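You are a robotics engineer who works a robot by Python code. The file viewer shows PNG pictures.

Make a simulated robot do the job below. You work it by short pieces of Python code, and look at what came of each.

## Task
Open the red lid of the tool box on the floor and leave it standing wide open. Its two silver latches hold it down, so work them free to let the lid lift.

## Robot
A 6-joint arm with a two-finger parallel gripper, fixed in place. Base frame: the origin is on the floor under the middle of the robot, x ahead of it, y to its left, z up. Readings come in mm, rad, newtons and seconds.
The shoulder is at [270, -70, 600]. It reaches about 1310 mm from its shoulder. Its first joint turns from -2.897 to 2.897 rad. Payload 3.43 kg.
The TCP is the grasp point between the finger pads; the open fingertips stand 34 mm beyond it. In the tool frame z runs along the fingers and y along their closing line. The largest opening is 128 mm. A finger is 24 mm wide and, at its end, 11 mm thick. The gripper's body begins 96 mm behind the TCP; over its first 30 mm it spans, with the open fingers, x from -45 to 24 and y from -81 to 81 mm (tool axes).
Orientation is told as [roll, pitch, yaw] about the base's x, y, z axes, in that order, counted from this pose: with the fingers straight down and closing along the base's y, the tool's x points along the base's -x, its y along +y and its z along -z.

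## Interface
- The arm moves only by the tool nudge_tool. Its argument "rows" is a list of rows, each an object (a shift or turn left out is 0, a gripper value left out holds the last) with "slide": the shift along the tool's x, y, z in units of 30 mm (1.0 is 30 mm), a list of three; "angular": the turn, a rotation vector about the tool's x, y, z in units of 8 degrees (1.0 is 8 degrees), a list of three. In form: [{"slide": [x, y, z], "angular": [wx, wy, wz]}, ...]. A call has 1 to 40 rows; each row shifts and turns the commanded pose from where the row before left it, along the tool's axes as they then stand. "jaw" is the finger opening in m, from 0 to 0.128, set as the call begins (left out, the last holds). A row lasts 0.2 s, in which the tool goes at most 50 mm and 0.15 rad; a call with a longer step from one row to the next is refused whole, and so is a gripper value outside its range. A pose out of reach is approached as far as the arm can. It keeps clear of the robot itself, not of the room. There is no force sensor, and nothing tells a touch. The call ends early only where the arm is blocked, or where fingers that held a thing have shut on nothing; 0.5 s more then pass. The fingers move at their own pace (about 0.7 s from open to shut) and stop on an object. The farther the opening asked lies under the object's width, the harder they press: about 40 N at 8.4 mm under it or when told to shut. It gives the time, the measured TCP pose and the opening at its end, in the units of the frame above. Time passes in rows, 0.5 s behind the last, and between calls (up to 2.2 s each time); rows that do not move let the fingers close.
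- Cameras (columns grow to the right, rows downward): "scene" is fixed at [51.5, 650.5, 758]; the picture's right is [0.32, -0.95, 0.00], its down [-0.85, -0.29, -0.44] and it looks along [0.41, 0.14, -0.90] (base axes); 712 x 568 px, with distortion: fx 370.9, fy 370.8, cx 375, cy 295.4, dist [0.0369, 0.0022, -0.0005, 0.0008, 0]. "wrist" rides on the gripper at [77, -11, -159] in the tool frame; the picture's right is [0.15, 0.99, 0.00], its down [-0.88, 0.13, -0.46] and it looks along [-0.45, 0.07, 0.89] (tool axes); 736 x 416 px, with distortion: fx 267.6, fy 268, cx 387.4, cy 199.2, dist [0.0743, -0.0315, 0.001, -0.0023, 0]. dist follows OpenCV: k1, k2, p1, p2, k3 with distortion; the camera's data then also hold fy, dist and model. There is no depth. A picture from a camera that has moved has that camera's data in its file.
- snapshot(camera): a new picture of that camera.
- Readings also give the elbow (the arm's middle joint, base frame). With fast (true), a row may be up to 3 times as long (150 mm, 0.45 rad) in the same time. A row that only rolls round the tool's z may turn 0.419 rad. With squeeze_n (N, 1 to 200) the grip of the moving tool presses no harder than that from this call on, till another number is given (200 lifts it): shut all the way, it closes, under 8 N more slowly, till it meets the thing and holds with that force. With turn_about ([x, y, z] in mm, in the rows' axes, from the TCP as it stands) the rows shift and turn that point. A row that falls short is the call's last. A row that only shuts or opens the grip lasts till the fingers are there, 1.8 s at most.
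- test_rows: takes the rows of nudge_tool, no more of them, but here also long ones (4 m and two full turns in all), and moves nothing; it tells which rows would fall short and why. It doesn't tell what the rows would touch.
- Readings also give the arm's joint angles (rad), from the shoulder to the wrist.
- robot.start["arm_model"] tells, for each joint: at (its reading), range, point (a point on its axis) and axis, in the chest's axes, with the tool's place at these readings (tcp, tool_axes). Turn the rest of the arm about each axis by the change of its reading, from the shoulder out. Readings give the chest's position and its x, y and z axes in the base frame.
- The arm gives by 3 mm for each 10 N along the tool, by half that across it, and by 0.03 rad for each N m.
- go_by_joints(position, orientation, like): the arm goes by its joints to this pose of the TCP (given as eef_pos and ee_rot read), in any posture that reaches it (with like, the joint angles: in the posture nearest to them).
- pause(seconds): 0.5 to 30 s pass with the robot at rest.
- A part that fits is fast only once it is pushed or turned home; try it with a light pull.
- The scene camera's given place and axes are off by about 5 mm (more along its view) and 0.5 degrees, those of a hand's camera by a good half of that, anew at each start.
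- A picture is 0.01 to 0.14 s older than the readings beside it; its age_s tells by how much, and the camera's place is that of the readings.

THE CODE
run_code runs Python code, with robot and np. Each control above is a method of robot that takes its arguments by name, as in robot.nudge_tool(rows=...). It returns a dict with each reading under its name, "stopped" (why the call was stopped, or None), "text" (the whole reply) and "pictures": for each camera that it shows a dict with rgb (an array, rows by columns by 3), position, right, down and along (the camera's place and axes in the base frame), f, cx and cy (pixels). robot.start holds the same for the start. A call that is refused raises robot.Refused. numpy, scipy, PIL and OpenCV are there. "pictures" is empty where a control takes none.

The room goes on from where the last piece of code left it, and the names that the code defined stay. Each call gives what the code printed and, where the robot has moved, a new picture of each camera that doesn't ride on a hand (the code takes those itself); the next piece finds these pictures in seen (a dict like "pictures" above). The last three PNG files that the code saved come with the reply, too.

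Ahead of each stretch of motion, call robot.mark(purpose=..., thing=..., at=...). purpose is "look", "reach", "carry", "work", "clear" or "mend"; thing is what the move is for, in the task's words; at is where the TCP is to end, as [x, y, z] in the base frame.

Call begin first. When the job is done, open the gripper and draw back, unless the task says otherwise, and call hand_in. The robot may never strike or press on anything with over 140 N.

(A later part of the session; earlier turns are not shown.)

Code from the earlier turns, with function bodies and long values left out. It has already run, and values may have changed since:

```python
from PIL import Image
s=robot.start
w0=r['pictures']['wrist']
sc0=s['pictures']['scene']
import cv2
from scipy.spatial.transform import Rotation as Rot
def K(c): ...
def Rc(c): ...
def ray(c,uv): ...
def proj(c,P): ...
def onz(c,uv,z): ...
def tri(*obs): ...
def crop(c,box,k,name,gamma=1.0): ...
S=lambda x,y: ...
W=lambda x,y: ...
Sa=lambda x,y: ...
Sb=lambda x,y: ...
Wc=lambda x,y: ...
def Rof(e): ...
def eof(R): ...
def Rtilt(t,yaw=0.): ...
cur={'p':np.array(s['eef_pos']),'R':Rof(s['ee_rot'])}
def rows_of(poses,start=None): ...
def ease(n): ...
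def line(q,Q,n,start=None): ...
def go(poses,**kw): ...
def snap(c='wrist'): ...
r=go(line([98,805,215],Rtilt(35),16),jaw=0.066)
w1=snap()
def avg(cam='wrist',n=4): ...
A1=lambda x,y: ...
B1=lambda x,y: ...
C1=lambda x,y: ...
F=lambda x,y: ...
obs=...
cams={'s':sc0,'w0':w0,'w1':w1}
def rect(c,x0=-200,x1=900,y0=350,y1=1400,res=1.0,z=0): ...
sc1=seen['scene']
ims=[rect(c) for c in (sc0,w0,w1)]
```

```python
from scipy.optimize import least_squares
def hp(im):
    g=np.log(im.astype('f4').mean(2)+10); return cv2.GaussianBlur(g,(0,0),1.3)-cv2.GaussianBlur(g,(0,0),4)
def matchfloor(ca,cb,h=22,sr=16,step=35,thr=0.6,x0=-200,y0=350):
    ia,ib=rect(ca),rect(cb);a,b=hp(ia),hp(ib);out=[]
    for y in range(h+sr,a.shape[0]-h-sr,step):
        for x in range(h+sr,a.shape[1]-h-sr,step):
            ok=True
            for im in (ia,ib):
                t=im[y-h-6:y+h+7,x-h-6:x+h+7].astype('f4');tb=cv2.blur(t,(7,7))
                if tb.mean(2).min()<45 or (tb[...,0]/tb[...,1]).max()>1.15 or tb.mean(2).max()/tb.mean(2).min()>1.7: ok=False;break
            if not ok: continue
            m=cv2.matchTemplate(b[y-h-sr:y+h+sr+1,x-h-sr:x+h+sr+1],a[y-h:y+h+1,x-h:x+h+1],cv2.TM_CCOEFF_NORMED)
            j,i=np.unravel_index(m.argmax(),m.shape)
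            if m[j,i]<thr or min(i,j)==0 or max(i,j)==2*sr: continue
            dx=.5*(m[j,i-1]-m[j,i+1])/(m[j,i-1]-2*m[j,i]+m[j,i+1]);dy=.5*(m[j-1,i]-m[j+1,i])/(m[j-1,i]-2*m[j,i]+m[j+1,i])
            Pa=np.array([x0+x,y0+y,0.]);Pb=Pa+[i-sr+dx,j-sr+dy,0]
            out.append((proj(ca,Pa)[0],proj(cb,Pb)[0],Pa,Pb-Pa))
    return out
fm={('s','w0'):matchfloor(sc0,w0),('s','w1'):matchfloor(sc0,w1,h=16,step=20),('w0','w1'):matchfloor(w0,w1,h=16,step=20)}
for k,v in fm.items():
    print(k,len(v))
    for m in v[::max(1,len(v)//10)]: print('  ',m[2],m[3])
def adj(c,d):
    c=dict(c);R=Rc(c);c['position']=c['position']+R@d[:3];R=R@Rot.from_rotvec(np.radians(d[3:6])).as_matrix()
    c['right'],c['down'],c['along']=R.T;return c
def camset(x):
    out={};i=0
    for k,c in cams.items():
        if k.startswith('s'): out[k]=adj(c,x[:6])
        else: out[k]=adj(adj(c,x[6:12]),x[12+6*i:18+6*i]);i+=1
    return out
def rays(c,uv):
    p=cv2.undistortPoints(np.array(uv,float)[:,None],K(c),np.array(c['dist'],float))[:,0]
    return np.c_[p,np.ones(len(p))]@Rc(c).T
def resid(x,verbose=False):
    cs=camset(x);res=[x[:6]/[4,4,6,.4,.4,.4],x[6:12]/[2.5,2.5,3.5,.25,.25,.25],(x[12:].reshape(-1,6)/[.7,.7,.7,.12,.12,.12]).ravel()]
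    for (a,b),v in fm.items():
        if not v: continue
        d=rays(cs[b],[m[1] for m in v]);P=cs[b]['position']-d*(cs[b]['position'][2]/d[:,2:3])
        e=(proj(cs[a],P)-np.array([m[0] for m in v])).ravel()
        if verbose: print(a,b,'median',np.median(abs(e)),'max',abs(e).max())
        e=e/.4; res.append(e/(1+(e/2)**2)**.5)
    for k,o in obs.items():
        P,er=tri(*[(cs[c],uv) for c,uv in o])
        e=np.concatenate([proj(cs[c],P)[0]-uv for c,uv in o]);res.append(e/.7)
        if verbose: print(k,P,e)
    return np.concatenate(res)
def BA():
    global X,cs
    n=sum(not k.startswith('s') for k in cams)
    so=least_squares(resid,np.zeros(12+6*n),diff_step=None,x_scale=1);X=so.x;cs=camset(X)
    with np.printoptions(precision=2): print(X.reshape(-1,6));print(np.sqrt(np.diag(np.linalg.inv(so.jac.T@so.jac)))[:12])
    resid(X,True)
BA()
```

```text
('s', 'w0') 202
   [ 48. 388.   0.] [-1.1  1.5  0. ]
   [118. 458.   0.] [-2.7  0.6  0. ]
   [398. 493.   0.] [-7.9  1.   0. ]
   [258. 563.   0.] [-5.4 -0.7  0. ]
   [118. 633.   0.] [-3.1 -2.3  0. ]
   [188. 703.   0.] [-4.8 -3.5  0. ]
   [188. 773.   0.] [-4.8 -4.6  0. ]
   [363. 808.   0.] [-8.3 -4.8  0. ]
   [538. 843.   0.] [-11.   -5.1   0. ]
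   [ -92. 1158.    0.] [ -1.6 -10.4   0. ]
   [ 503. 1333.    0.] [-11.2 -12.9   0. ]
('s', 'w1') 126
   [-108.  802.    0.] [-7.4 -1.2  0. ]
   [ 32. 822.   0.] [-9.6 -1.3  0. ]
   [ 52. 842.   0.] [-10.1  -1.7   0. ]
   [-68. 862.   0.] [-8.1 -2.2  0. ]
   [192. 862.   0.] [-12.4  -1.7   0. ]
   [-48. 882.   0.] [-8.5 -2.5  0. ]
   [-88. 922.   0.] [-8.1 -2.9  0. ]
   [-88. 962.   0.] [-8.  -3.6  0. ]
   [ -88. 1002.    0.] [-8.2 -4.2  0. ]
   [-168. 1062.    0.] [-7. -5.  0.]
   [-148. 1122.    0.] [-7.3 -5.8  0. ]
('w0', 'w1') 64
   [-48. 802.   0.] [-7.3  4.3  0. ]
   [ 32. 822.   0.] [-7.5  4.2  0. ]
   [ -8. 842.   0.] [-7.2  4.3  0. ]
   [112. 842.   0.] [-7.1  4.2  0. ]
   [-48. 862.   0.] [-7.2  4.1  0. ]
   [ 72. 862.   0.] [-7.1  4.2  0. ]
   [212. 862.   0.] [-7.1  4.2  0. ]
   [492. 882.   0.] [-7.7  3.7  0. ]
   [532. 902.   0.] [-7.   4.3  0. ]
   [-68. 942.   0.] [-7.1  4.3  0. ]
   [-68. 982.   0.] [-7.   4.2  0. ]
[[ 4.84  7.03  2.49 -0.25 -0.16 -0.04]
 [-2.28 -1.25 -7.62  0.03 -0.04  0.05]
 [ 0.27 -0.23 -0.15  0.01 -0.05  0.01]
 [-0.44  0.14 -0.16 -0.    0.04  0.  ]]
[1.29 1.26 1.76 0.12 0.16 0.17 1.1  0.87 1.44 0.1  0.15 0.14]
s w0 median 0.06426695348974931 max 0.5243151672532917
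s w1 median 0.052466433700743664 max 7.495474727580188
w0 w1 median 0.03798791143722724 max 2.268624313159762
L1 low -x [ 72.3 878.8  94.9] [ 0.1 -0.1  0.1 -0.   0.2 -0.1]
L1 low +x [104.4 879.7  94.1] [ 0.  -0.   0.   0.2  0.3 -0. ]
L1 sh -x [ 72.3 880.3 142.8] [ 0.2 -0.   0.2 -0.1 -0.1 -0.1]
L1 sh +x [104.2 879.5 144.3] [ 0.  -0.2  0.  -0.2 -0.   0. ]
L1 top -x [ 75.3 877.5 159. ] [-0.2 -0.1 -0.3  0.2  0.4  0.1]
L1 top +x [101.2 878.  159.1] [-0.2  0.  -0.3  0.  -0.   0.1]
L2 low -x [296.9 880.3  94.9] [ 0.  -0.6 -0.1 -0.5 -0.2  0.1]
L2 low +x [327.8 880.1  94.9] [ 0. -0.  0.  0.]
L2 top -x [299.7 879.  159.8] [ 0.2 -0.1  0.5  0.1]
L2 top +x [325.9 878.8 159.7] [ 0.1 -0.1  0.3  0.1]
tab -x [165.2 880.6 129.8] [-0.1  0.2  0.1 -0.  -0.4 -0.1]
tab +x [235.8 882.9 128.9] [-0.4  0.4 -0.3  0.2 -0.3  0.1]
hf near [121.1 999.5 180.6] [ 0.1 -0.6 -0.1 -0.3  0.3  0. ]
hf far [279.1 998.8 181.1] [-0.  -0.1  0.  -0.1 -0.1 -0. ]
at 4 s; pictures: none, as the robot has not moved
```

```python
from PIL import ImageDraw
def overlay(c,box,k,polys,name,gamma=0.6,col=(0,255,0)):
    im=crop(c,box,k,None,gamma);d=ImageDraw.Draw(im)
    for P in polys:
        uv=(proj(c,P)+.5-np.array(box[:2]))*k
        if len(uv)>1:d.line([tuple(u) for u in uv],fill=col,width=1)
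        else: d.ellipse([uv[0,0]-3,uv[0,1]-3,uv[0,0]+3,uv[0,1]+3],outline=col)
    if name: im.save(name)
    return im
def fingers(m):
    p=np.array(m['eef_pos']);R=Rof(m['ee_rot']);w=m['width']/2;out=[]
    for sg in (1,-1):
        out.append(p+np.array([[12,sg*w,-34],[12,sg*w,34],[-12,sg*w,34],[-12,sg*w,-34]])@R.T)
        out.append(p+np.array([[12,sg*w,34],[12,sg*(w+11),34]])@R.T)
    return out
m1=r
overlay(cs['w1'],(250,140,530,290),5,fingers(m1),'a.png',0.5)
overlay(cs['w0'],(230,130,550,290),5,fingers(s),'b.png',0.5)
overlay(cs['s'],(380,250,700,440),5,fingers(s),'c.png',0.6)
def ony(c,uv,y):
    o,d=ray(c,uv); return o+d*(y-o[1])/d[1]
def onx(c,uv,x):
    o,d=ray(c,uv); return o+d*(x-o[0])/d[0]
print('floor edge',onz(cs['w1'],F(330,106),0),onz(cs['w1'],F(915,200),0),onz(cs['s'],S(890,727),0))
print('pin',[onx(cs['w1'],A1(872,258),x) for x in (294,296,298)])
print('mount',[onx(cs['w1'],A1(955,310),x) for x in (290,293,296)])
print('lid back near',tri((cs['s'],S(82,885)),(cs['w0'],W(1125,155))),tri((cs['s'],S(610,95)),(cs['w0'],W(572,1085))))
print('lid back edge',onz(cs['s'],S(330,497),178),onz(cs['s'],S(330,497),175))
print('seam',[ony(cs['w1'],B1(700,562),y) for y in (894,896,898,900)])
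print('seam s',[ony(cs['s'],Sa(100,595),y) for y in (894,896,898,900)])
```

```text
floor edge [391.4 901.4   0. ] [ 11.7 897.9   0. ] [184.5 896.5   0. ]
pin [array([294. , 880.5, 101.5]), array([296. , 883.1,  99.2]), array([298. , 885.7,  97. ])]
mount [array([290. , 886.5, 100.7]), array([293. , 890.5,  97.3]), array([296. , 894.6,  93.8])]
lid back near (array([   3.2, 1089.9,  182. ]), [np.float64(0.3747650276548773), np.float64(0.3747650276548549)]) (array([ 390.5, 1093.8,  183.4]), [np.float64(0.3605376933343593), np.float64(0.3605376933343832)])
lid back edge [ 167.4 1100.9  178. ] [ 168.1 1103.2  175. ]
seam [array([ 63.4, 894. , 123.4]), array([ 63. , 896. , 121.9]), array([ 62.6, 898. , 120.4]), array([ 62.2, 900. , 119. ])]
seam s [array([ 56.7, 894. , 124.8]), array([ 56.8, 896. , 119.8]), array([ 56.8, 898. , 114.7]), array([ 56.9, 900. , 109.7])]
at 4 s; pictures: a.png, b.png, c.png
```

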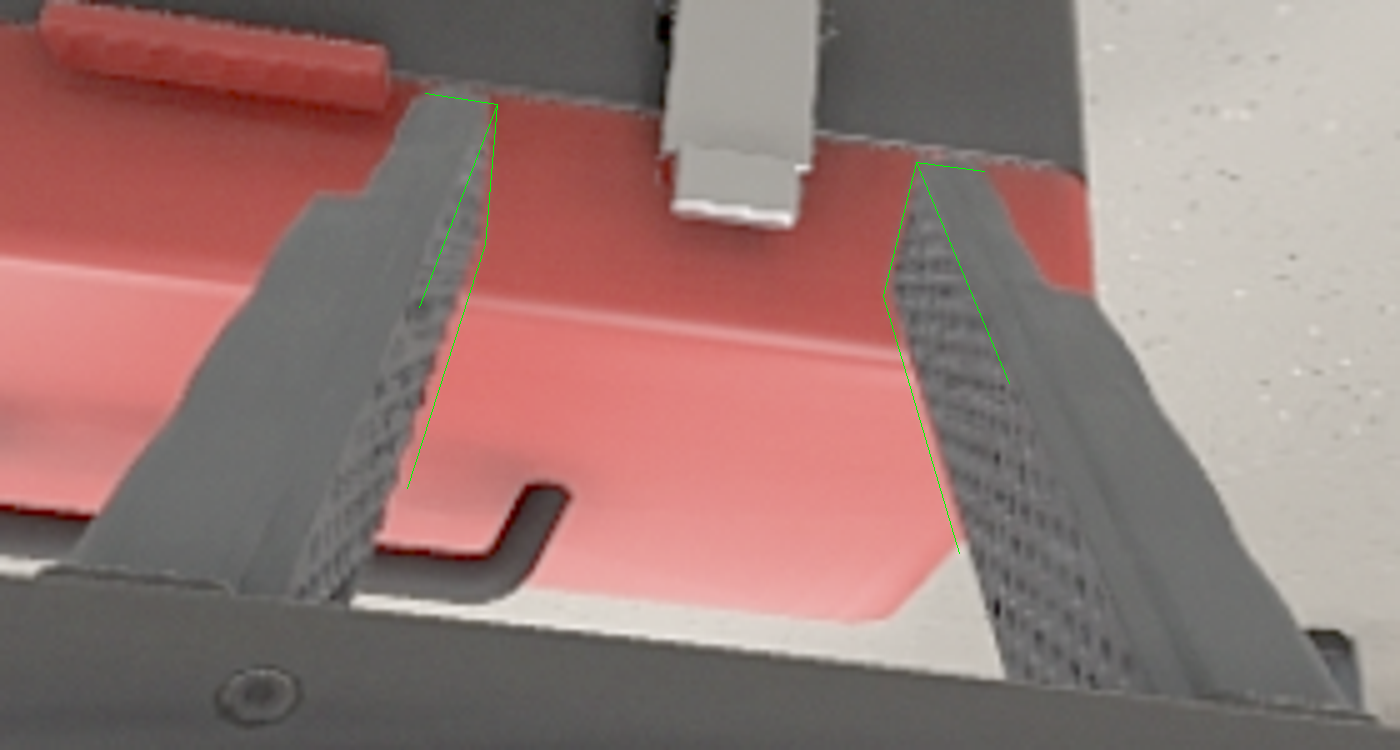

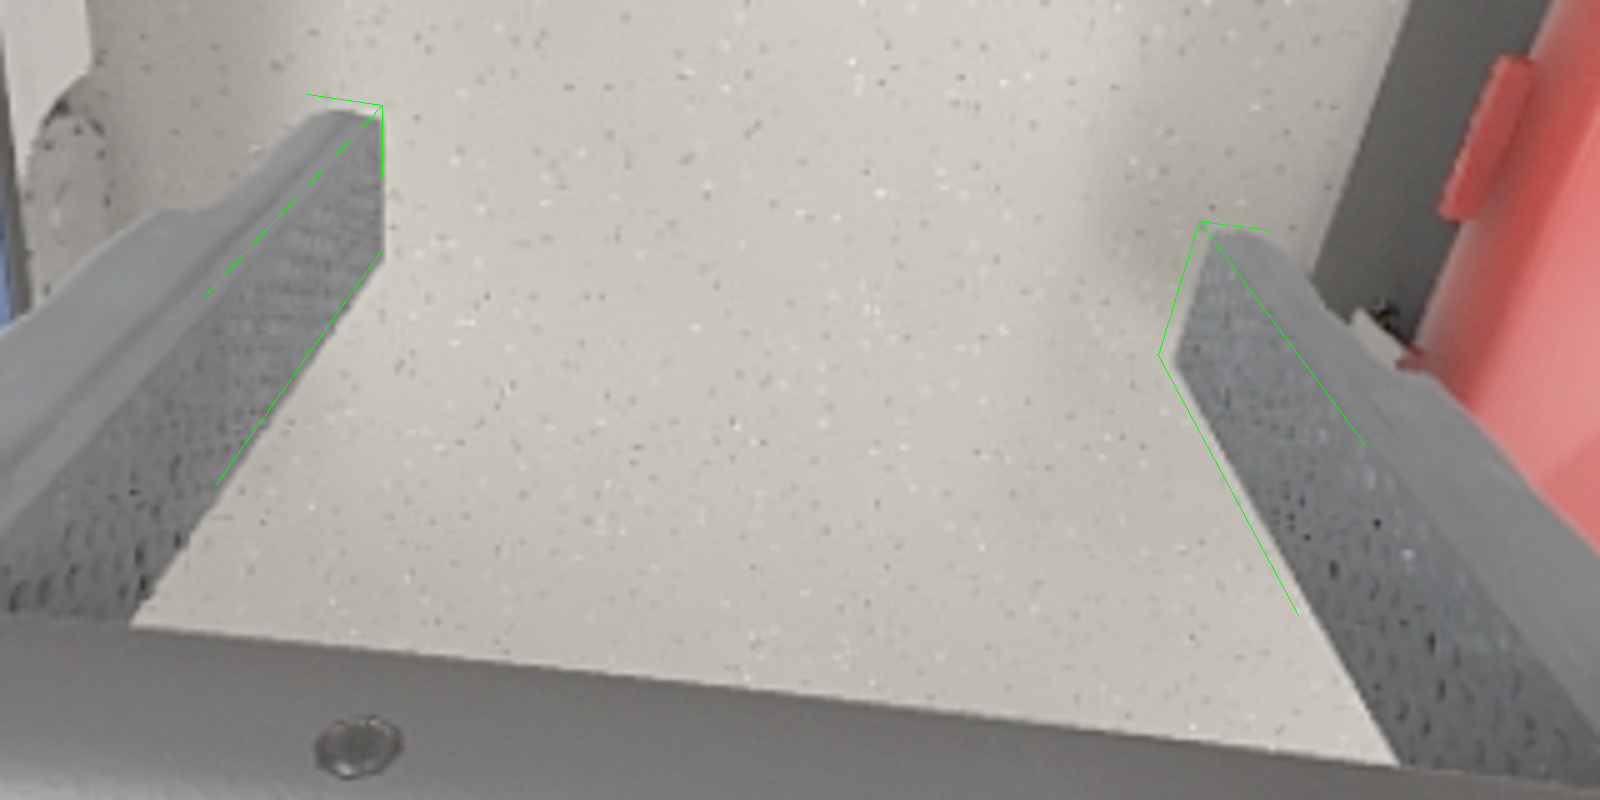

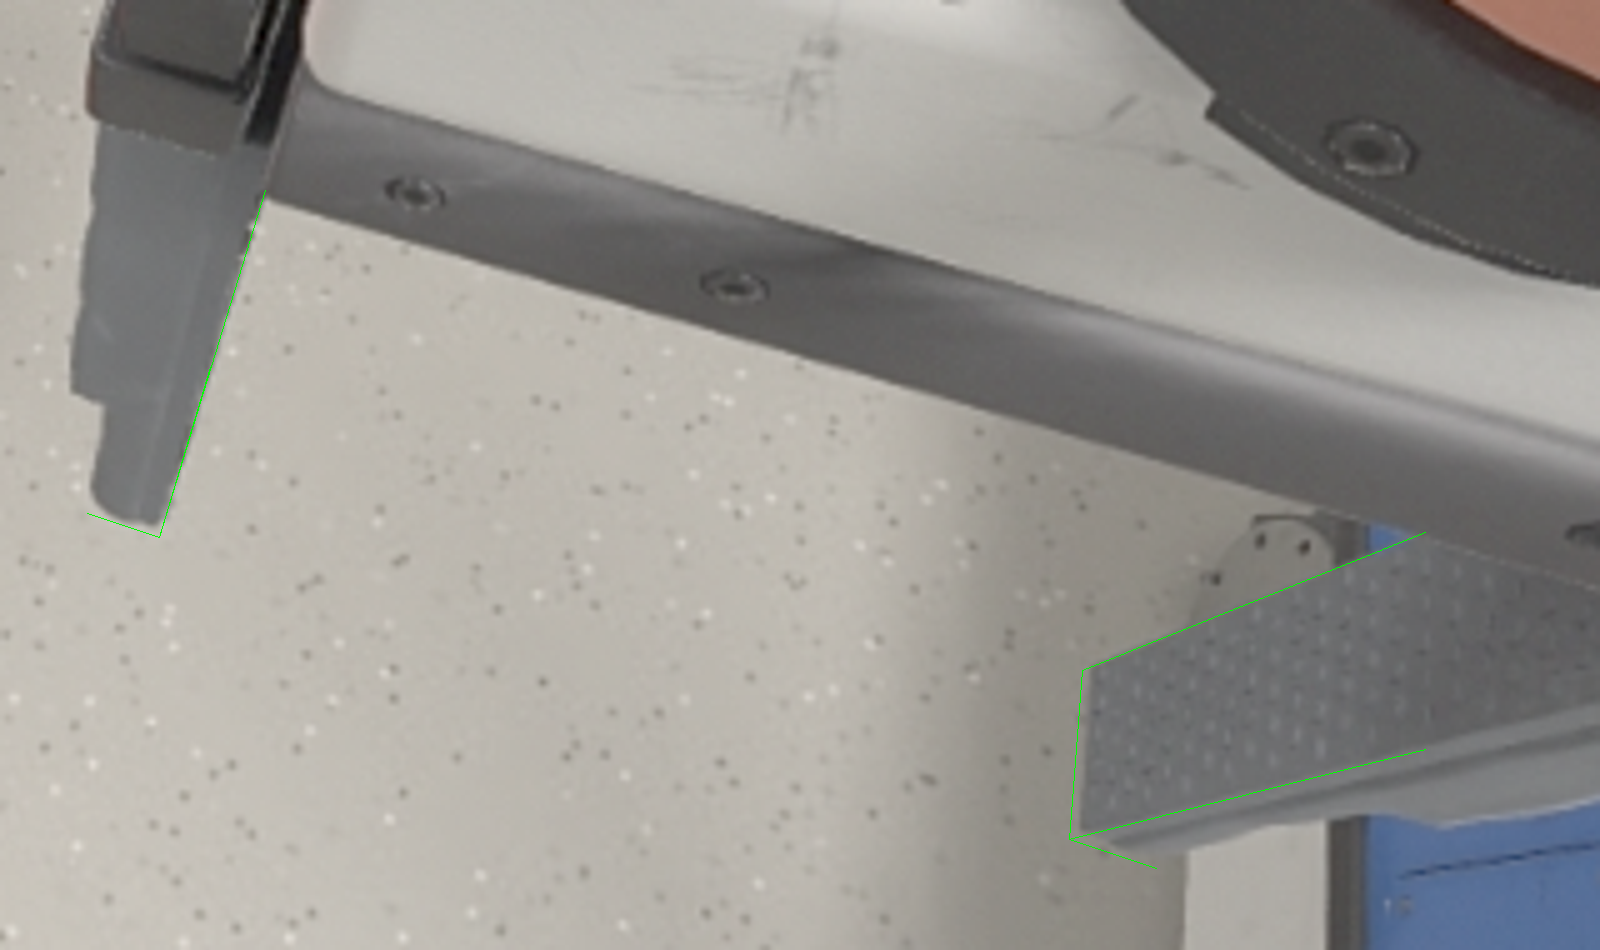

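```python
am=s['arm_model'];q0=np.array(am['at']);IDX=[0,1,3,4,5,6]
CH=np.array(s['chest position']);CA=np.array(s['chest axes']).T
def fk(q):
    R=np.eye(3);t=np.zeros(3)
    for i in IDX:
        a=np.array(am['axis'][i]);a=a/np.linalg.norm(a);p=np.array(am['point'][i]);Ri=Rot.from_rotvec(a*(q[i]-q0[i])).as_matrix()
        t=t+R@(p-Ri@p);R=R@Ri
    return CH+CA@(R@np.array(am['tcp'])+t),CA@R@np.array(am['tool_axes']).T
def ik(p,R,q):
    q=np.array(q,float)
    def f(x):
        qq=q.copy();qq[IDX]=x;a,B=fk(qq);return np.r_[(a-p)/300,Rot.from_matrix(B@R.T).as_rotvec()]
    q[IDX]=least_squares(f,q[IDX],method='lm').x;return q
def qpath(poses,q,every=1):
    for i,(p,R) in enumerate(poses):
        q=ik(p,R,q)
        if i%every==0 or i==len(poses)-1:
            with np.printoptions(precision=2): print(i,np.round(p),q)
    return q
print(fk(m1['joint angles'])[0],m1['eef_pos'])
def latch_pose(x,a,t,d=6,r=53,hy=883,hz=99,off=3):
    a=np.radians(a);G=np.array([x,hy-r*np.sin(a)-off*np.cos(a),hz+r*np.cos(a)-off*np.sin(a)]);Q=Rtilt(t)
    return G-(33.5-d)*Q[:,2],Q
for t in (35,40,45,55,70):
    print('L1',t);qpath([latch_pose(88.3,a,t) for a in (0,45,90)],m1['joint angles'])
qn=np.array([-1.55,1.1,0,1.7,0,-.4,0])
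for t in (45,60):
    print('L2',t);qpath([latch_pose(312.5,a,t) for a in (0,45,90)],qn)
def lid_pt(n,u,a,hy=1103,hz=122,x=200.5):
    a=np.radians(a);N=np.array([0,-np.cos(a),np.sin(a)]);U=np.array([0,np.sin(a),np.cos(a)])
    return np.array([x,hy,hz])+N*(hy-895.8+n)+U*(u+122-hz)
for t in (80,70,55):
    print('lid',t);qpath([(lid_pt(10,6.5,a)-28*Rtilt(t)[:,2],Rtilt(t)) for a in range(0,121,15)],qn)
```

```text
[ 98.6 806.1 219.8] [99.4, 807.5, 218.1]
L1 35
0 [ 88. 864. 175.] [-1.8   1.16  0.    1.49 -2.27  0.17  2.46]
1 [ 88. 828. 157.] [-1.81  1.15  0.    1.58 -2.52  0.23  2.73]
2 [ 88. 814. 119.] [-1.81  1.2   0.    1.58 -2.62  0.27  2.83]
L1 40
0 [ 88. 862. 173.] [-1.8   1.16  0.    1.54 -2.59  0.28  2.78]
1 [ 88. 826. 155.] [-1.81  1.16  0.    1.62 -2.68  0.36  2.9 ]
2 [ 88. 812. 117.] [-1.82  1.21  0.    1.62 -2.73  0.4   2.95]
L1 45
0 [ 88. 861. 171.] [-1.81  1.17  0.    1.57 -2.71  0.41  2.91]
1 [ 88. 824. 154.] [-1.82  1.17  0.    1.65 -2.76  0.48  2.98]
2 [ 88. 811. 115.] [-1.82  1.23  0.    1.65 -2.78  0.53  3.01]
L1 55
0 [ 88. 857. 168.] [-1.82  1.21  0.    1.62 -2.81  0.66  3.02]
1 [ 88. 821. 150.] [-1.83  1.21  0.    1.69 -2.82  0.73  3.05]
2 [ 88. 807. 112.] [-1.83  1.27  0.    1.68 -2.83  0.78  3.07]
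L1 70
0 [ 88. 854. 161.] [-1.83  1.29  0.    1.63 -2.86  1.01  3.08]
1 [ 88. 818. 144.] [-1.84  1.31  0.    1.69 -2.85  1.09  3.1 ]
2 [ 88. 804. 105.] [-1.85  1.37  0.    1.67 -2.85  1.12  3.11]
L2 45
0 [312. 861. 171.] [-1.51  1.16  0.    1.63 -0.1  -0.43  0.05]
1 [312. 824. 154.] [-1.51  1.16  0.    1.71 -0.09 -0.51  0.03]
2 [312. 811. 115.] [-1.51  1.21  0.    1.7  -0.08 -0.56  0.03]
L2 60
0 [312. 856. 166.] [-1.51  1.22  0.    1.69 -0.07 -0.81  0.02]
1 [312. 820. 148.] [-1.51  1.23  0.    1.76 -0.07 -0.89  0.01]
2 [312. 806. 110.] [-1.51  1.29  0.    1.74 -0.07 -0.94  0.01]
lid 80
0 [200. 858. 133.] [-1.67  1.4   0.    1.6   0.1  -1.25 -0.01]
1 [200. 867. 189.] [-1.67  1.31  0.    1.66  0.1  -1.22 -0.02]
2 [200. 891. 241.] [-1.67  1.23  0.    1.66  0.1  -1.15 -0.03]
3 [200. 926. 285.] [-1.66  1.19  0.    1.61  0.1  -1.06 -0.04]
4 [200. 972. 318.] [-1.66  1.17  0.    1.52  0.11 -0.94 -0.05]
5 [ 200. 1025.  338.] [-1.65  1.2   0.    1.37  0.11 -0.82 -0.06]
6 [ 200. 1082.  344.] [-1.65  1.26  0.    1.18  0.12 -0.7  -0.08]
7 [ 200. 1138.  335.] [-1.64  1.37  0.    0.93  0.13 -0.56 -0.1 ]
8 [ 200. 1190.  312.] [-1.64  1.55  0.    0.55  0.19 -0.37 -0.16]
lid 70
0 [200. 859. 138.] [-1.67  1.33  0.    1.64  0.11 -1.04 -0.02]
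1 [200. 869. 194.] [-1.67  1.24  0.    1.68  0.11 -1.   -0.03]
2 [200. 892. 246.] [-1.67  1.17  0.    1.68  0.11 -0.92 -0.03]
3 [200. 928. 290.] [-1.66  1.12  0.    1.62  0.12 -0.83 -0.05]
4 [200. 974. 323.] [-1.66  1.11  0.    1.52  0.12 -0.71 -0.06]
5 [ 200. 1027.  343.] [-1.65  1.14  0.    1.36  0.13 -0.59 -0.08]
6 [ 200. 1083.  349.] [-1.65  1.22  0.    1.17  0.16 -0.47 -0.11]
7 [ 200. 1139.  340.] [-1.64  1.33  0.    0.91  0.21 -0.33 -0.17]
8 [ 200. 1191.  316.] [-1.64  1.52  0.    0.53  0.47 -0.14 -0.44]
lid 55
0 [200. 863. 145.] [-1.67  1.24  0.    1.63  0.12 -0.69 -0.04]
1 [200. 872. 201.] [-1.66  1.15  0.    1.66  0.13 -0.63 -0.05]
2 [200. 895. 252.] [-1.66  1.09  0.    1.64  0.14 -0.55 -0.07]
3 [200. 931. 296.] [-1.66  1.06  0.    1.57  0.16 -0.45 -0.1 ]
4 [200. 977. 329.] [-1.65  1.06  0.    1.45  0.21 -0.33 -0.15]
5 [ 200. 1030.  350.] [-1.65  1.1   0.    1.28  0.3  -0.21 -0.25]
6 [ 200. 1087.  355.] [-1.64  1.19  0.    1.07  0.7  -0.09 -0.65]
7 [ 200. 1143.  346.] [-1.64  1.32  0.    0.77  2.56 -0.1  -2.52]
8 [ 200. 1194.  323.] [-1.64  1.62  0.    0.17  3.   -0.39 -2.98]
at 4 s; pictures: none, as the robot has not moved
```

```python
def sync():
    m=cur['m'];cur['p']=np.array(m['eef_pos'],float);cur['R']=Rof(m['ee_rot'])
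def latch_pose(x,a,t,d=5,e=2.6,r=53.5,hy=883,hz=99,off=3):
    a=np.radians(a);G=np.array([x,hy-r*np.sin(a)-off*np.cos(a),hz+r*np.cos(a)-off*np.sin(a)]);Q=Rtilt(t)
    return G-(33.5-d)*Q[:,2]+e*Q[:,0],Q
def wcam(): return adj(snap(),X[6:12])
def scam(): return adj(snap('scene'),X[:6])
def latch_poly(x,a,hy=883,hz=99):
    a=np.radians(a);pts=[(-16,3.6,-4),(16,3.6,-4),(16,3.6,44.5),(13,3.6,44.5),(13,5,60.3),(-13,5,60.3),(-13,3.6,44.5),(-16,3.6,44.5),(-16,3.6,-4)]
    return np.array([[x+u,hy-r*np.sin(a)-o*np.cos(a),hz+r*np.cos(a)-o*np.sin(a)] for u,o,r in pts])
sync()
p,Q=latch_pose(88.5,0,38);print(p)
robot.mark(purpose='reach',thing='first silver latch of the tool box',at=p.tolist())
r=go(line(p-10*Q[:,2],Q,6),jaw=0.05)
w2raw=snap();w2=adj(w2raw,X[6:12]);m2=r
overlay(w2,(280,100,520,280),5,fingers(r)+[latch_poly(88.3,0)],'a.png',0.55)
overlay(w2,(0,0,736,416),2,[latch_poly(88.3,0),latch_poly(312.5,0,hy=884)],'b.png',0.7)
```

```text
[ 88.5 860.4 173.4]
stopped None t 6.2 pos [86.7, 852.6, 180.4] err [-1.8 -1.6 -0.8] rot err deg [-0.1  0.1  0.3] width 50.0 q [-1.805, 1.134, 0.0, 1.559, -2.527, 0.246, 2.724]
at 6 s; pictures: scene, a.png, b.png
```

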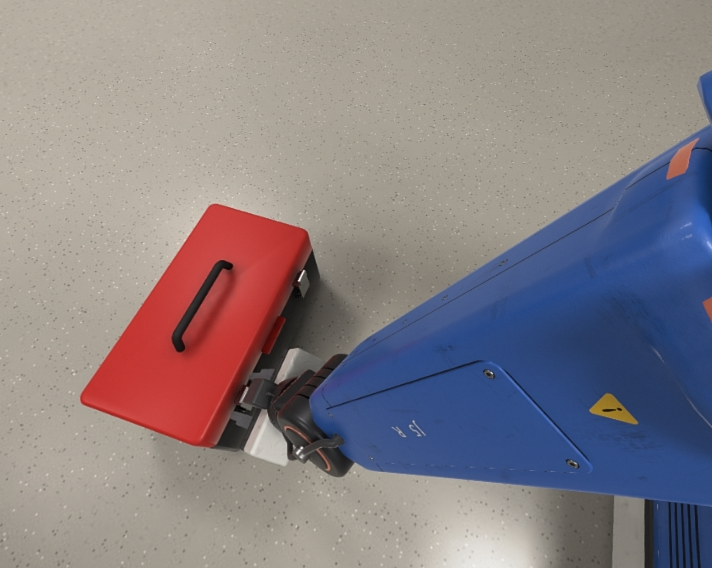

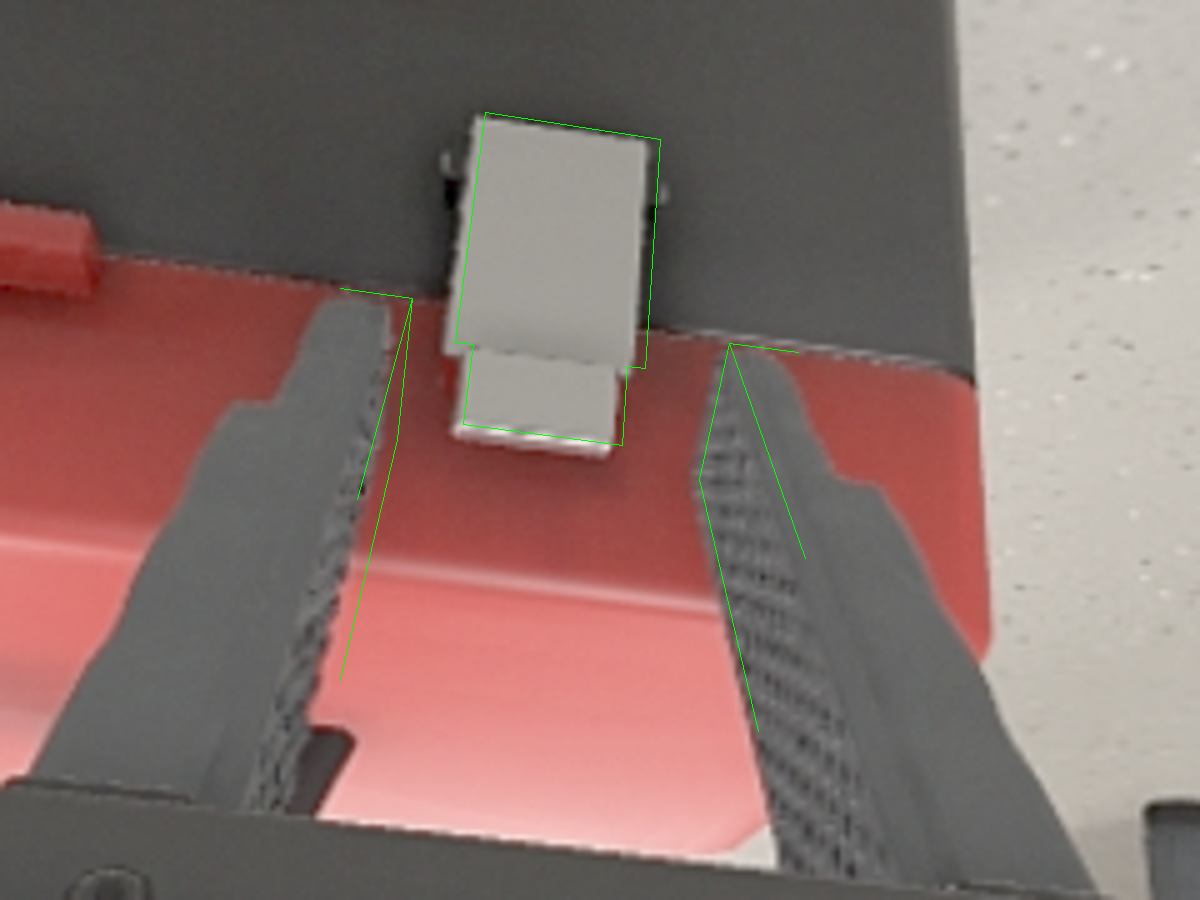

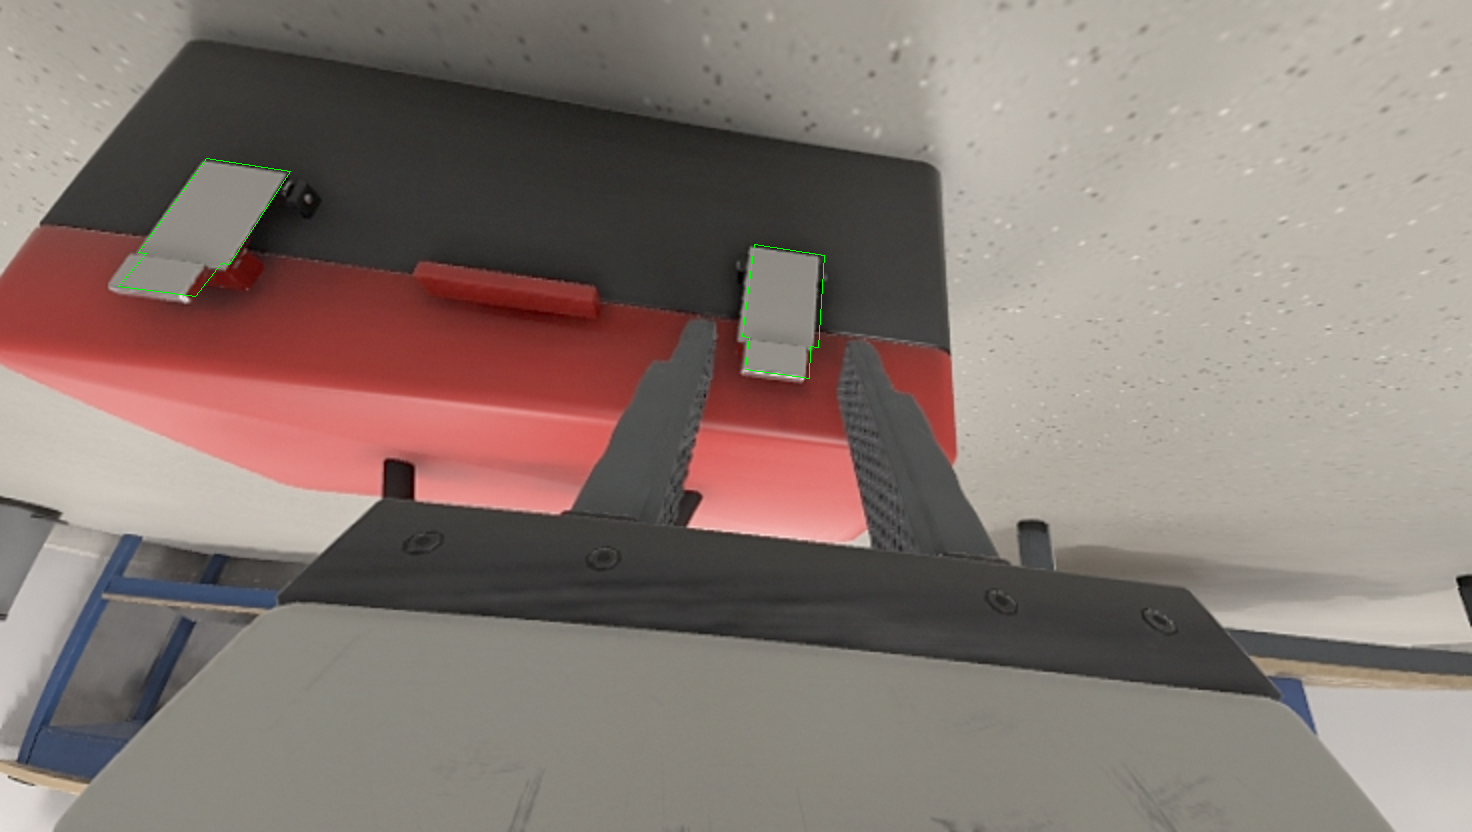

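```python
A2=lambda x,y:(280+x/5-.5,100+y/5-.5)
cams['w2']=w2raw
fm[('s','w2')]=matchfloor(sc0,w2raw,h=16,step=20)
fm[('w1','w2')]=matchfloor(w1,w2raw,h=16,step=25)
for k,uv in {'L1 low -x':A2(648,143),'L1 low +x':A2(476,117),'L1 sh -x':A2(634,373),'L1 sh +x':A2(444,350),'L1 top -x':A2(611,451),'L1 top +x':A2(453,429),
 'L2 low -x':F(288,172),'L2 low +x':F(204,161),'tab -x':A2(92,226)}.items(): obs[k].append(('w2',uv))
BA()
for k,m in (('w0',s),('w1',m1),('w2',m2)):
    R=Rof(m['ee_rot']);c=cams[k]
    with np.printoptions(precision=3): print(k,R.T@(c['position']-m['eef_pos']),(R.T@Rc(c)).T.ravel())
crop(w2raw,(45,70,175,160),10,'a.png',0.5)
crop(w2raw,(195,120,315,170),10,'b.png',0.5)
```

```text
[[ 4.49  6.91  2.88 -0.25 -0.15  0.04]
 [-1.78 -1.36 -7.29  0.06 -0.05  0.11]
 [ 0.25 -0.17 -0.16 -0.02 -0.06  0.02]
 [-0.99  0.37  0.03 -0.03 -0.02 -0.02]
 [ 0.61 -0.3  -0.16  0.06  0.07  0.03]]
[1.22 1.15 1.54 0.11 0.15 0.15 1.   0.7  1.25 0.08 0.15 0.12]
s w0 median 0.06502813812107888 max 0.5256982281326827
s w1 median 0.05160407164159153 max 7.493423742944458
w0 w1 median 0.03705081446845071 max 2.2813197090464428
s w2 median 0.04635909191904375 max 1.2202911377348755
w1 w2 median 0.03438482150855293 max 0.4598243405918083
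L1 low -x [ 72.7 879.3  95. ] [ 0.1 -0.2  0.1  0.   0.1 -0.   0.4 -0.1]
L1 low +x [104.7 880.   94.4] [ 0.  -0.   0.   0.2  0.3  0.1 -0.  -0.2]
L1 sh -x [ 72.7 880.8 142.8] [ 0.2  0.   0.2 -0.1 -0.  -0.1 -0.1  0. ]
L1 sh +x [104.6 880.1 143.9] [ 0.  -0.2 -0.  -0.2 -0.1 -0.1  0.1  0.2]
L1 top -x [ 75.7 877.8 159.3] [-0.2 -0.2 -0.3  0.2  0.3  0.3  0.2 -0.3]
L1 top +x [101.5 878.4 159.1] [-0.2  0.  -0.3  0.  -0.1  0.1  0.1 -0. ]
L2 low -x [297.5 881.3  93.6] [-0.1 -0.6 -0.  -0.6  0.2 -0.3 -0.8  0.2]
L2 low +x [328.  880.3  94.8] [-0.1  0.   0.1  0.1 -0.3 -0.2]
L2 top -x [300.  879.2 159.8] [ 0.2 -0.1  0.4  0.1]
L2 top +x [326.2 878.9 159.6] [ 0.1 -0.   0.2  0.1]
tab -x [165.5 881.3 129.1] [-0.1  0.2  0.1 -0.  -0.3 -0.4 -0.3  0.3]
tab +x [236.1 883.1 128.9] [-0.4  0.4 -0.3  0.2 -0.3  0. ]
hf near [121.6 999.9 180.6] [ 0.1 -0.6 -0.1 -0.3  0.3  0. ]
hf far [279.5 999.  181.1] [-0.  -0.1  0.  -0.1 -0.2 -0. ]
w0 [  76.217   -8.8   -158.248] [ 0.147  0.989  0.001 -0.88   0.131 -0.456 -0.451  0.067  0.89 ]
w1 [  78.933  -10.709 -157.652] [ 0.147  0.989 -0.002 -0.881  0.13  -0.455 -0.45   0.069  0.89 ]
w2 [  76.694  -11.622 -157.92 ] [ 0.145  0.989  0.003 -0.881  0.13  -0.455 -0.451  0.063  0.89 ]
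at 6 s; pictures: a.png, b.png
```

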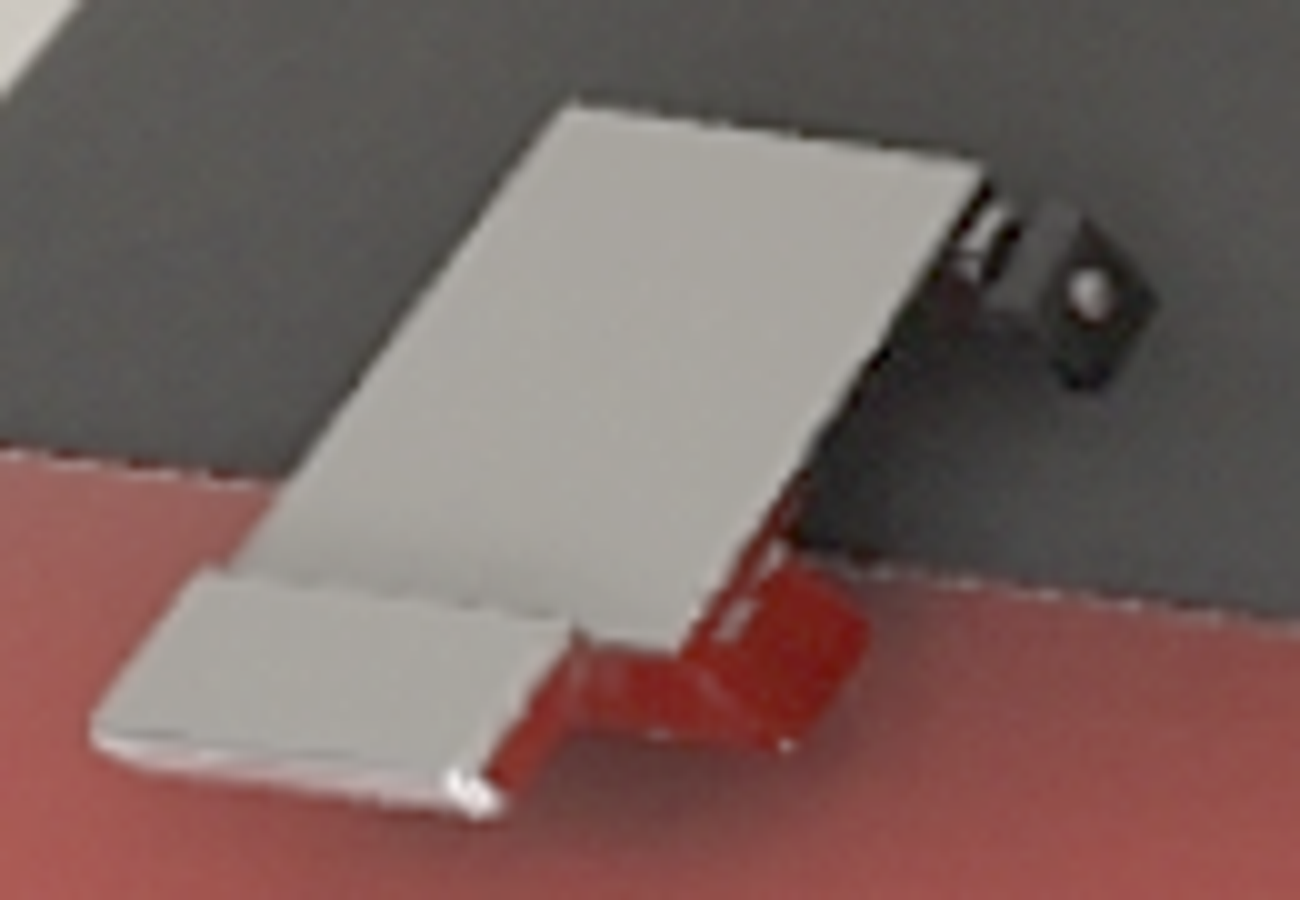

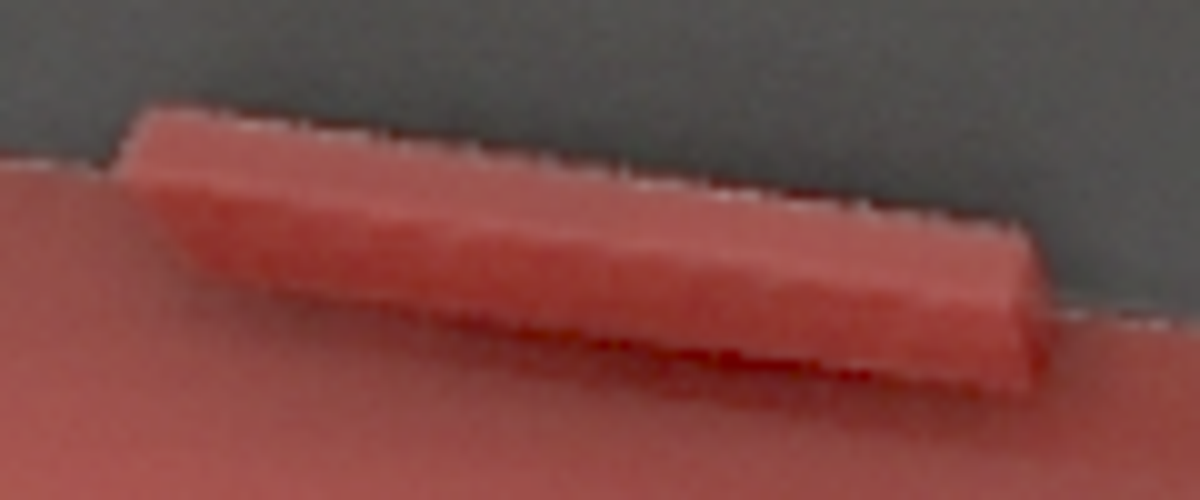

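```python
print('pin L2',tri((cs['w1'],A1(953,312)),(cs['w2'],(45+108.8-.5,70+29.2-.5))),onx(cs['w2'],(45+108.8-.5,70+29.2-.5),291.8))
print('pin L1',ony(cs['w2'],A2(447,160),888.5),ony(cs['w2'],A2(664,193),888.5),tri((cs['s'],Sa(263,550)),(cs['w2'],A2(664,193))))
c=adj(cams['w2'],X[24:30]);est=c['position']-cur['R']@np.array([77,-11,-158.3]);print('tcp est',est,cur['p'])
cur['p']=(est+cur['p']+[-1.1,-1.2,-.9])/2
def latch_pose(x,a,t,d=5,e=2.6,r=53.5,hy=888.7,hz=99,off=8.5):
    a=np.radians(a);G=np.array([x,hy-r*np.sin(a)-off*np.cos(a),hz+r*np.cos(a)-off*np.sin(a)]);Q=Rtilt(t)
    return G-(33.5-d)*Q[:,2]+e*Q[:,0],Q
def latch_poly(x,a,hy=888.7,hz=99):
    a=np.radians(a);pts=[(-16,9,-4),(16,9,-4),(16,9,44.5),(13,9,44.5),(13,10.6,60.3),(-13,10.6,60.3),(-13,9,44.5),(-16,9,44.5),(-16,9,-4)]
    return np.array([[x+u,hy-r*np.sin(a)-o*np.cos(a),hz+r*np.cos(a)-o*np.sin(a)] for u,o,r in pts])
p,Q=latch_pose(88.5,0,38)
r=go(line(p,Q,3))
r=go([(p,Q)],jaw=0.0,squeeze_n=20)
w3=wcam()
overlay(w3,(280,100,520,280),5,fingers(r)+[latch_poly(88.6,0)],'a.png',0.55)
```

```text
pin L2 (array([292.3, 889.4,  98.6]), [np.float64(0.013002815658082081), np.float64(0.013002815658170894)]) [291.8 888.9  99.1]
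pin L1 [109.  888.5  98.2] [ 68.1 888.5  98.4] (array([ 68.1, 889.1,  97.9]), [np.float64(0.15008667163917813), np.float64(0.15008667163920045)])
tcp est [ 87.8 852.9 180.2] [ 88.5 854.2 181.2]
stopped None t 7.3 pos [88.9, 859.5, 173.0] err [ 0.4 -1.1 -0.4] rot err deg [-0.1  0.1  0.3] width 50.0 q [-1.801, 1.152, 0.0, 1.534, -2.52, 0.241, 2.712]
stopped None t 8.8 pos [89.1, 859.9, 173.1] err [ 0.6 -0.7 -0.3] rot err deg [-0.1  0.3  0.3] width 25.7 q [-1.799, 1.152, 0.0, 1.534, -2.539, 0.237, 2.733]
at 9 s; pictures: scene, a.png
```

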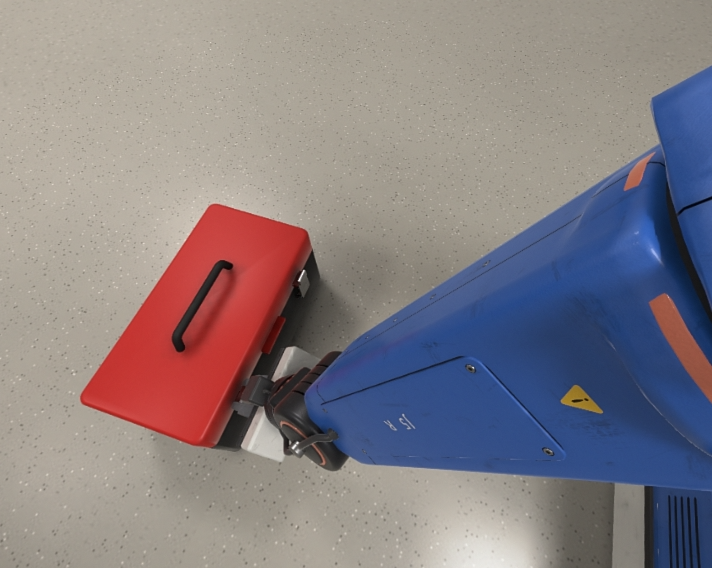

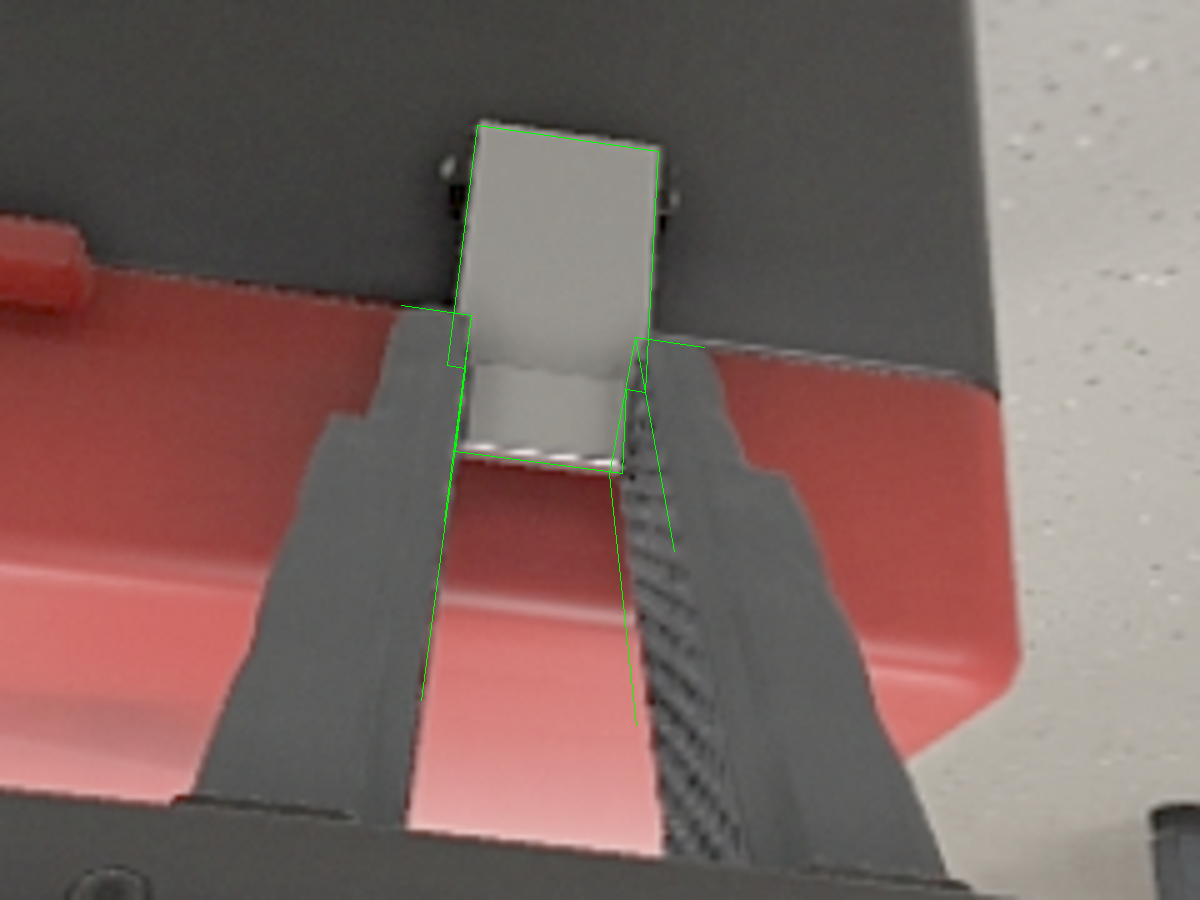

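```python
P=[latch_pose(88.5,40*u,38+u) for u in ease(7)]
robot.mark(purpose='work',thing='first silver latch of the tool box',at=latch_pose(88.5,75,40)[0].tolist())
r=go(P)
w4=wcam()
overlay(w4,(280,100,520,280),5,fingers(r)+[latch_poly(88.6,40)],'a.png',0.55)
overlay(w4,(0,0,736,416),2,[latch_poly(88.6,40),latch_poly(312.8,0,hy=889.5)],'b.png',0.7)
```

```text
stopped None t 10.6 pos [88.5, 825.9, 161.5] err [ 0.  -1.9  6.5] rot err deg [0.6 0.6 0.3] width 25.8 q [-1.81, 1.145, 0.0, 1.628, -2.71, 0.342, 2.92]
at 11 s; pictures: scene, a.png, b.png
```

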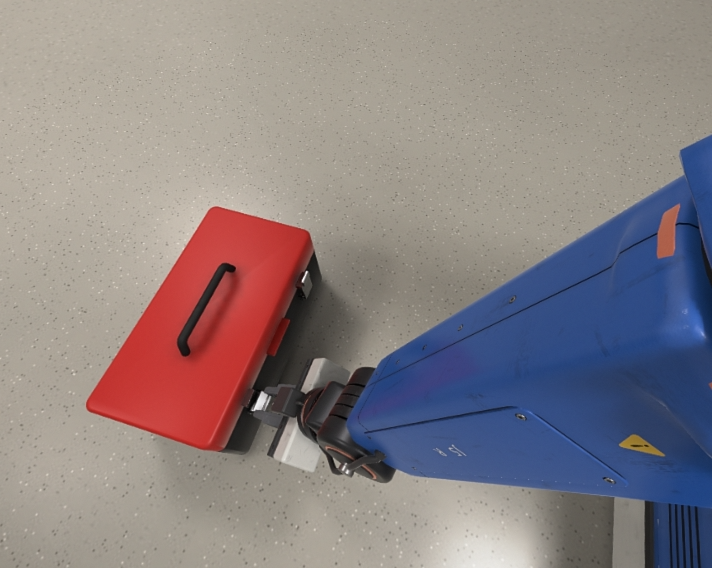

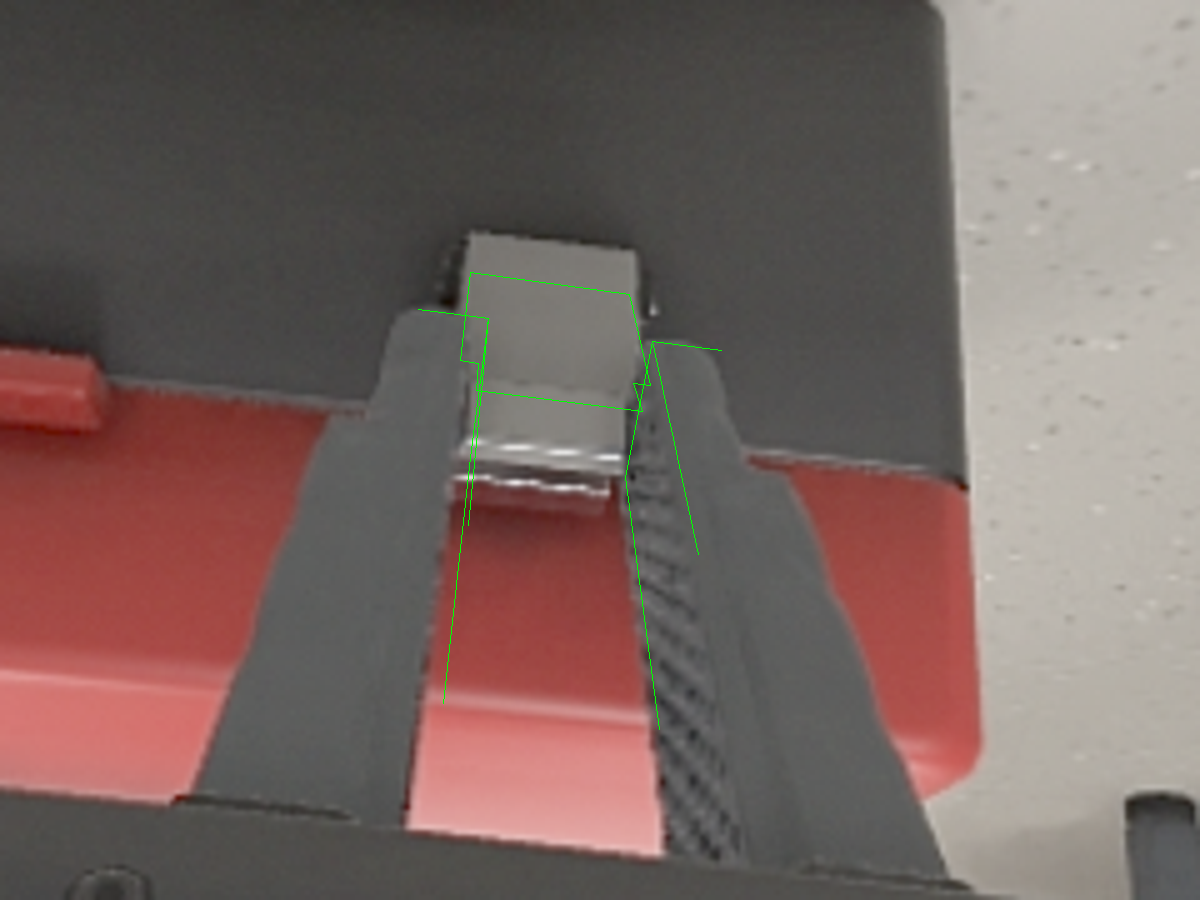

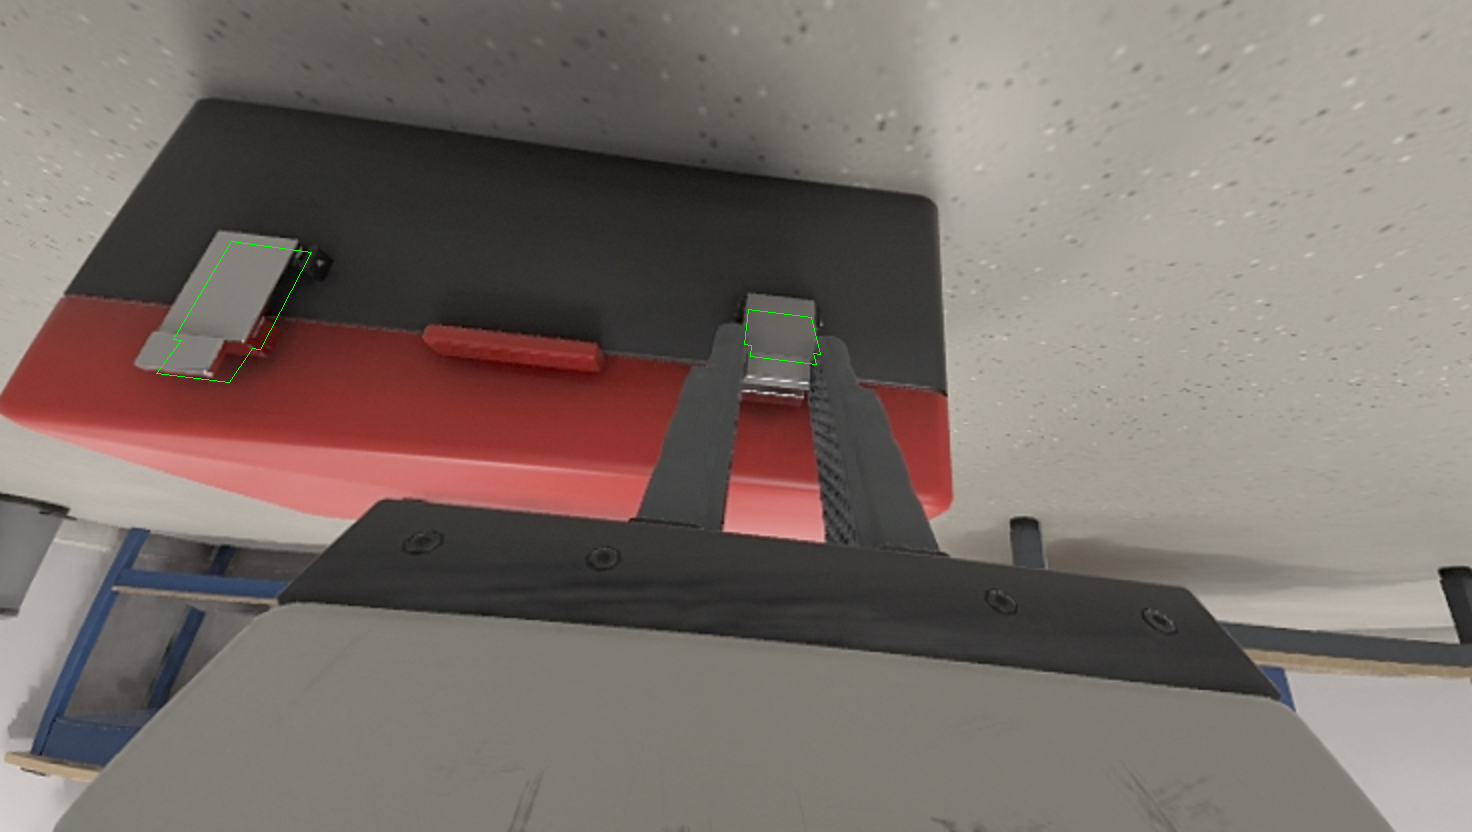

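```python
sc4=scam();m4=r
a=crop(cs['s'],(70,190,340,470),3,None,.7);b=crop(sc4,(70,190,340,470),3,None,.7)
im=Image.new('RGB',(1620,840));im.paste(a,(0,0));im.paste(b,(810,0));im.save('a.png')
crop(sc4,(215,365,305,460),12,'b.png',.6)
g0=cs['s']['rgb'][...,1];g1=sc4['rgb'][...,1]
Image.fromarray(np.stack([g0,g1,g1],-1)).crop((70,190,340,470)).resize((1080,1120),Image.BICUBIC).save('c.png')
```

```text
at 11 s; pictures: a.png, b.png, c.png
```

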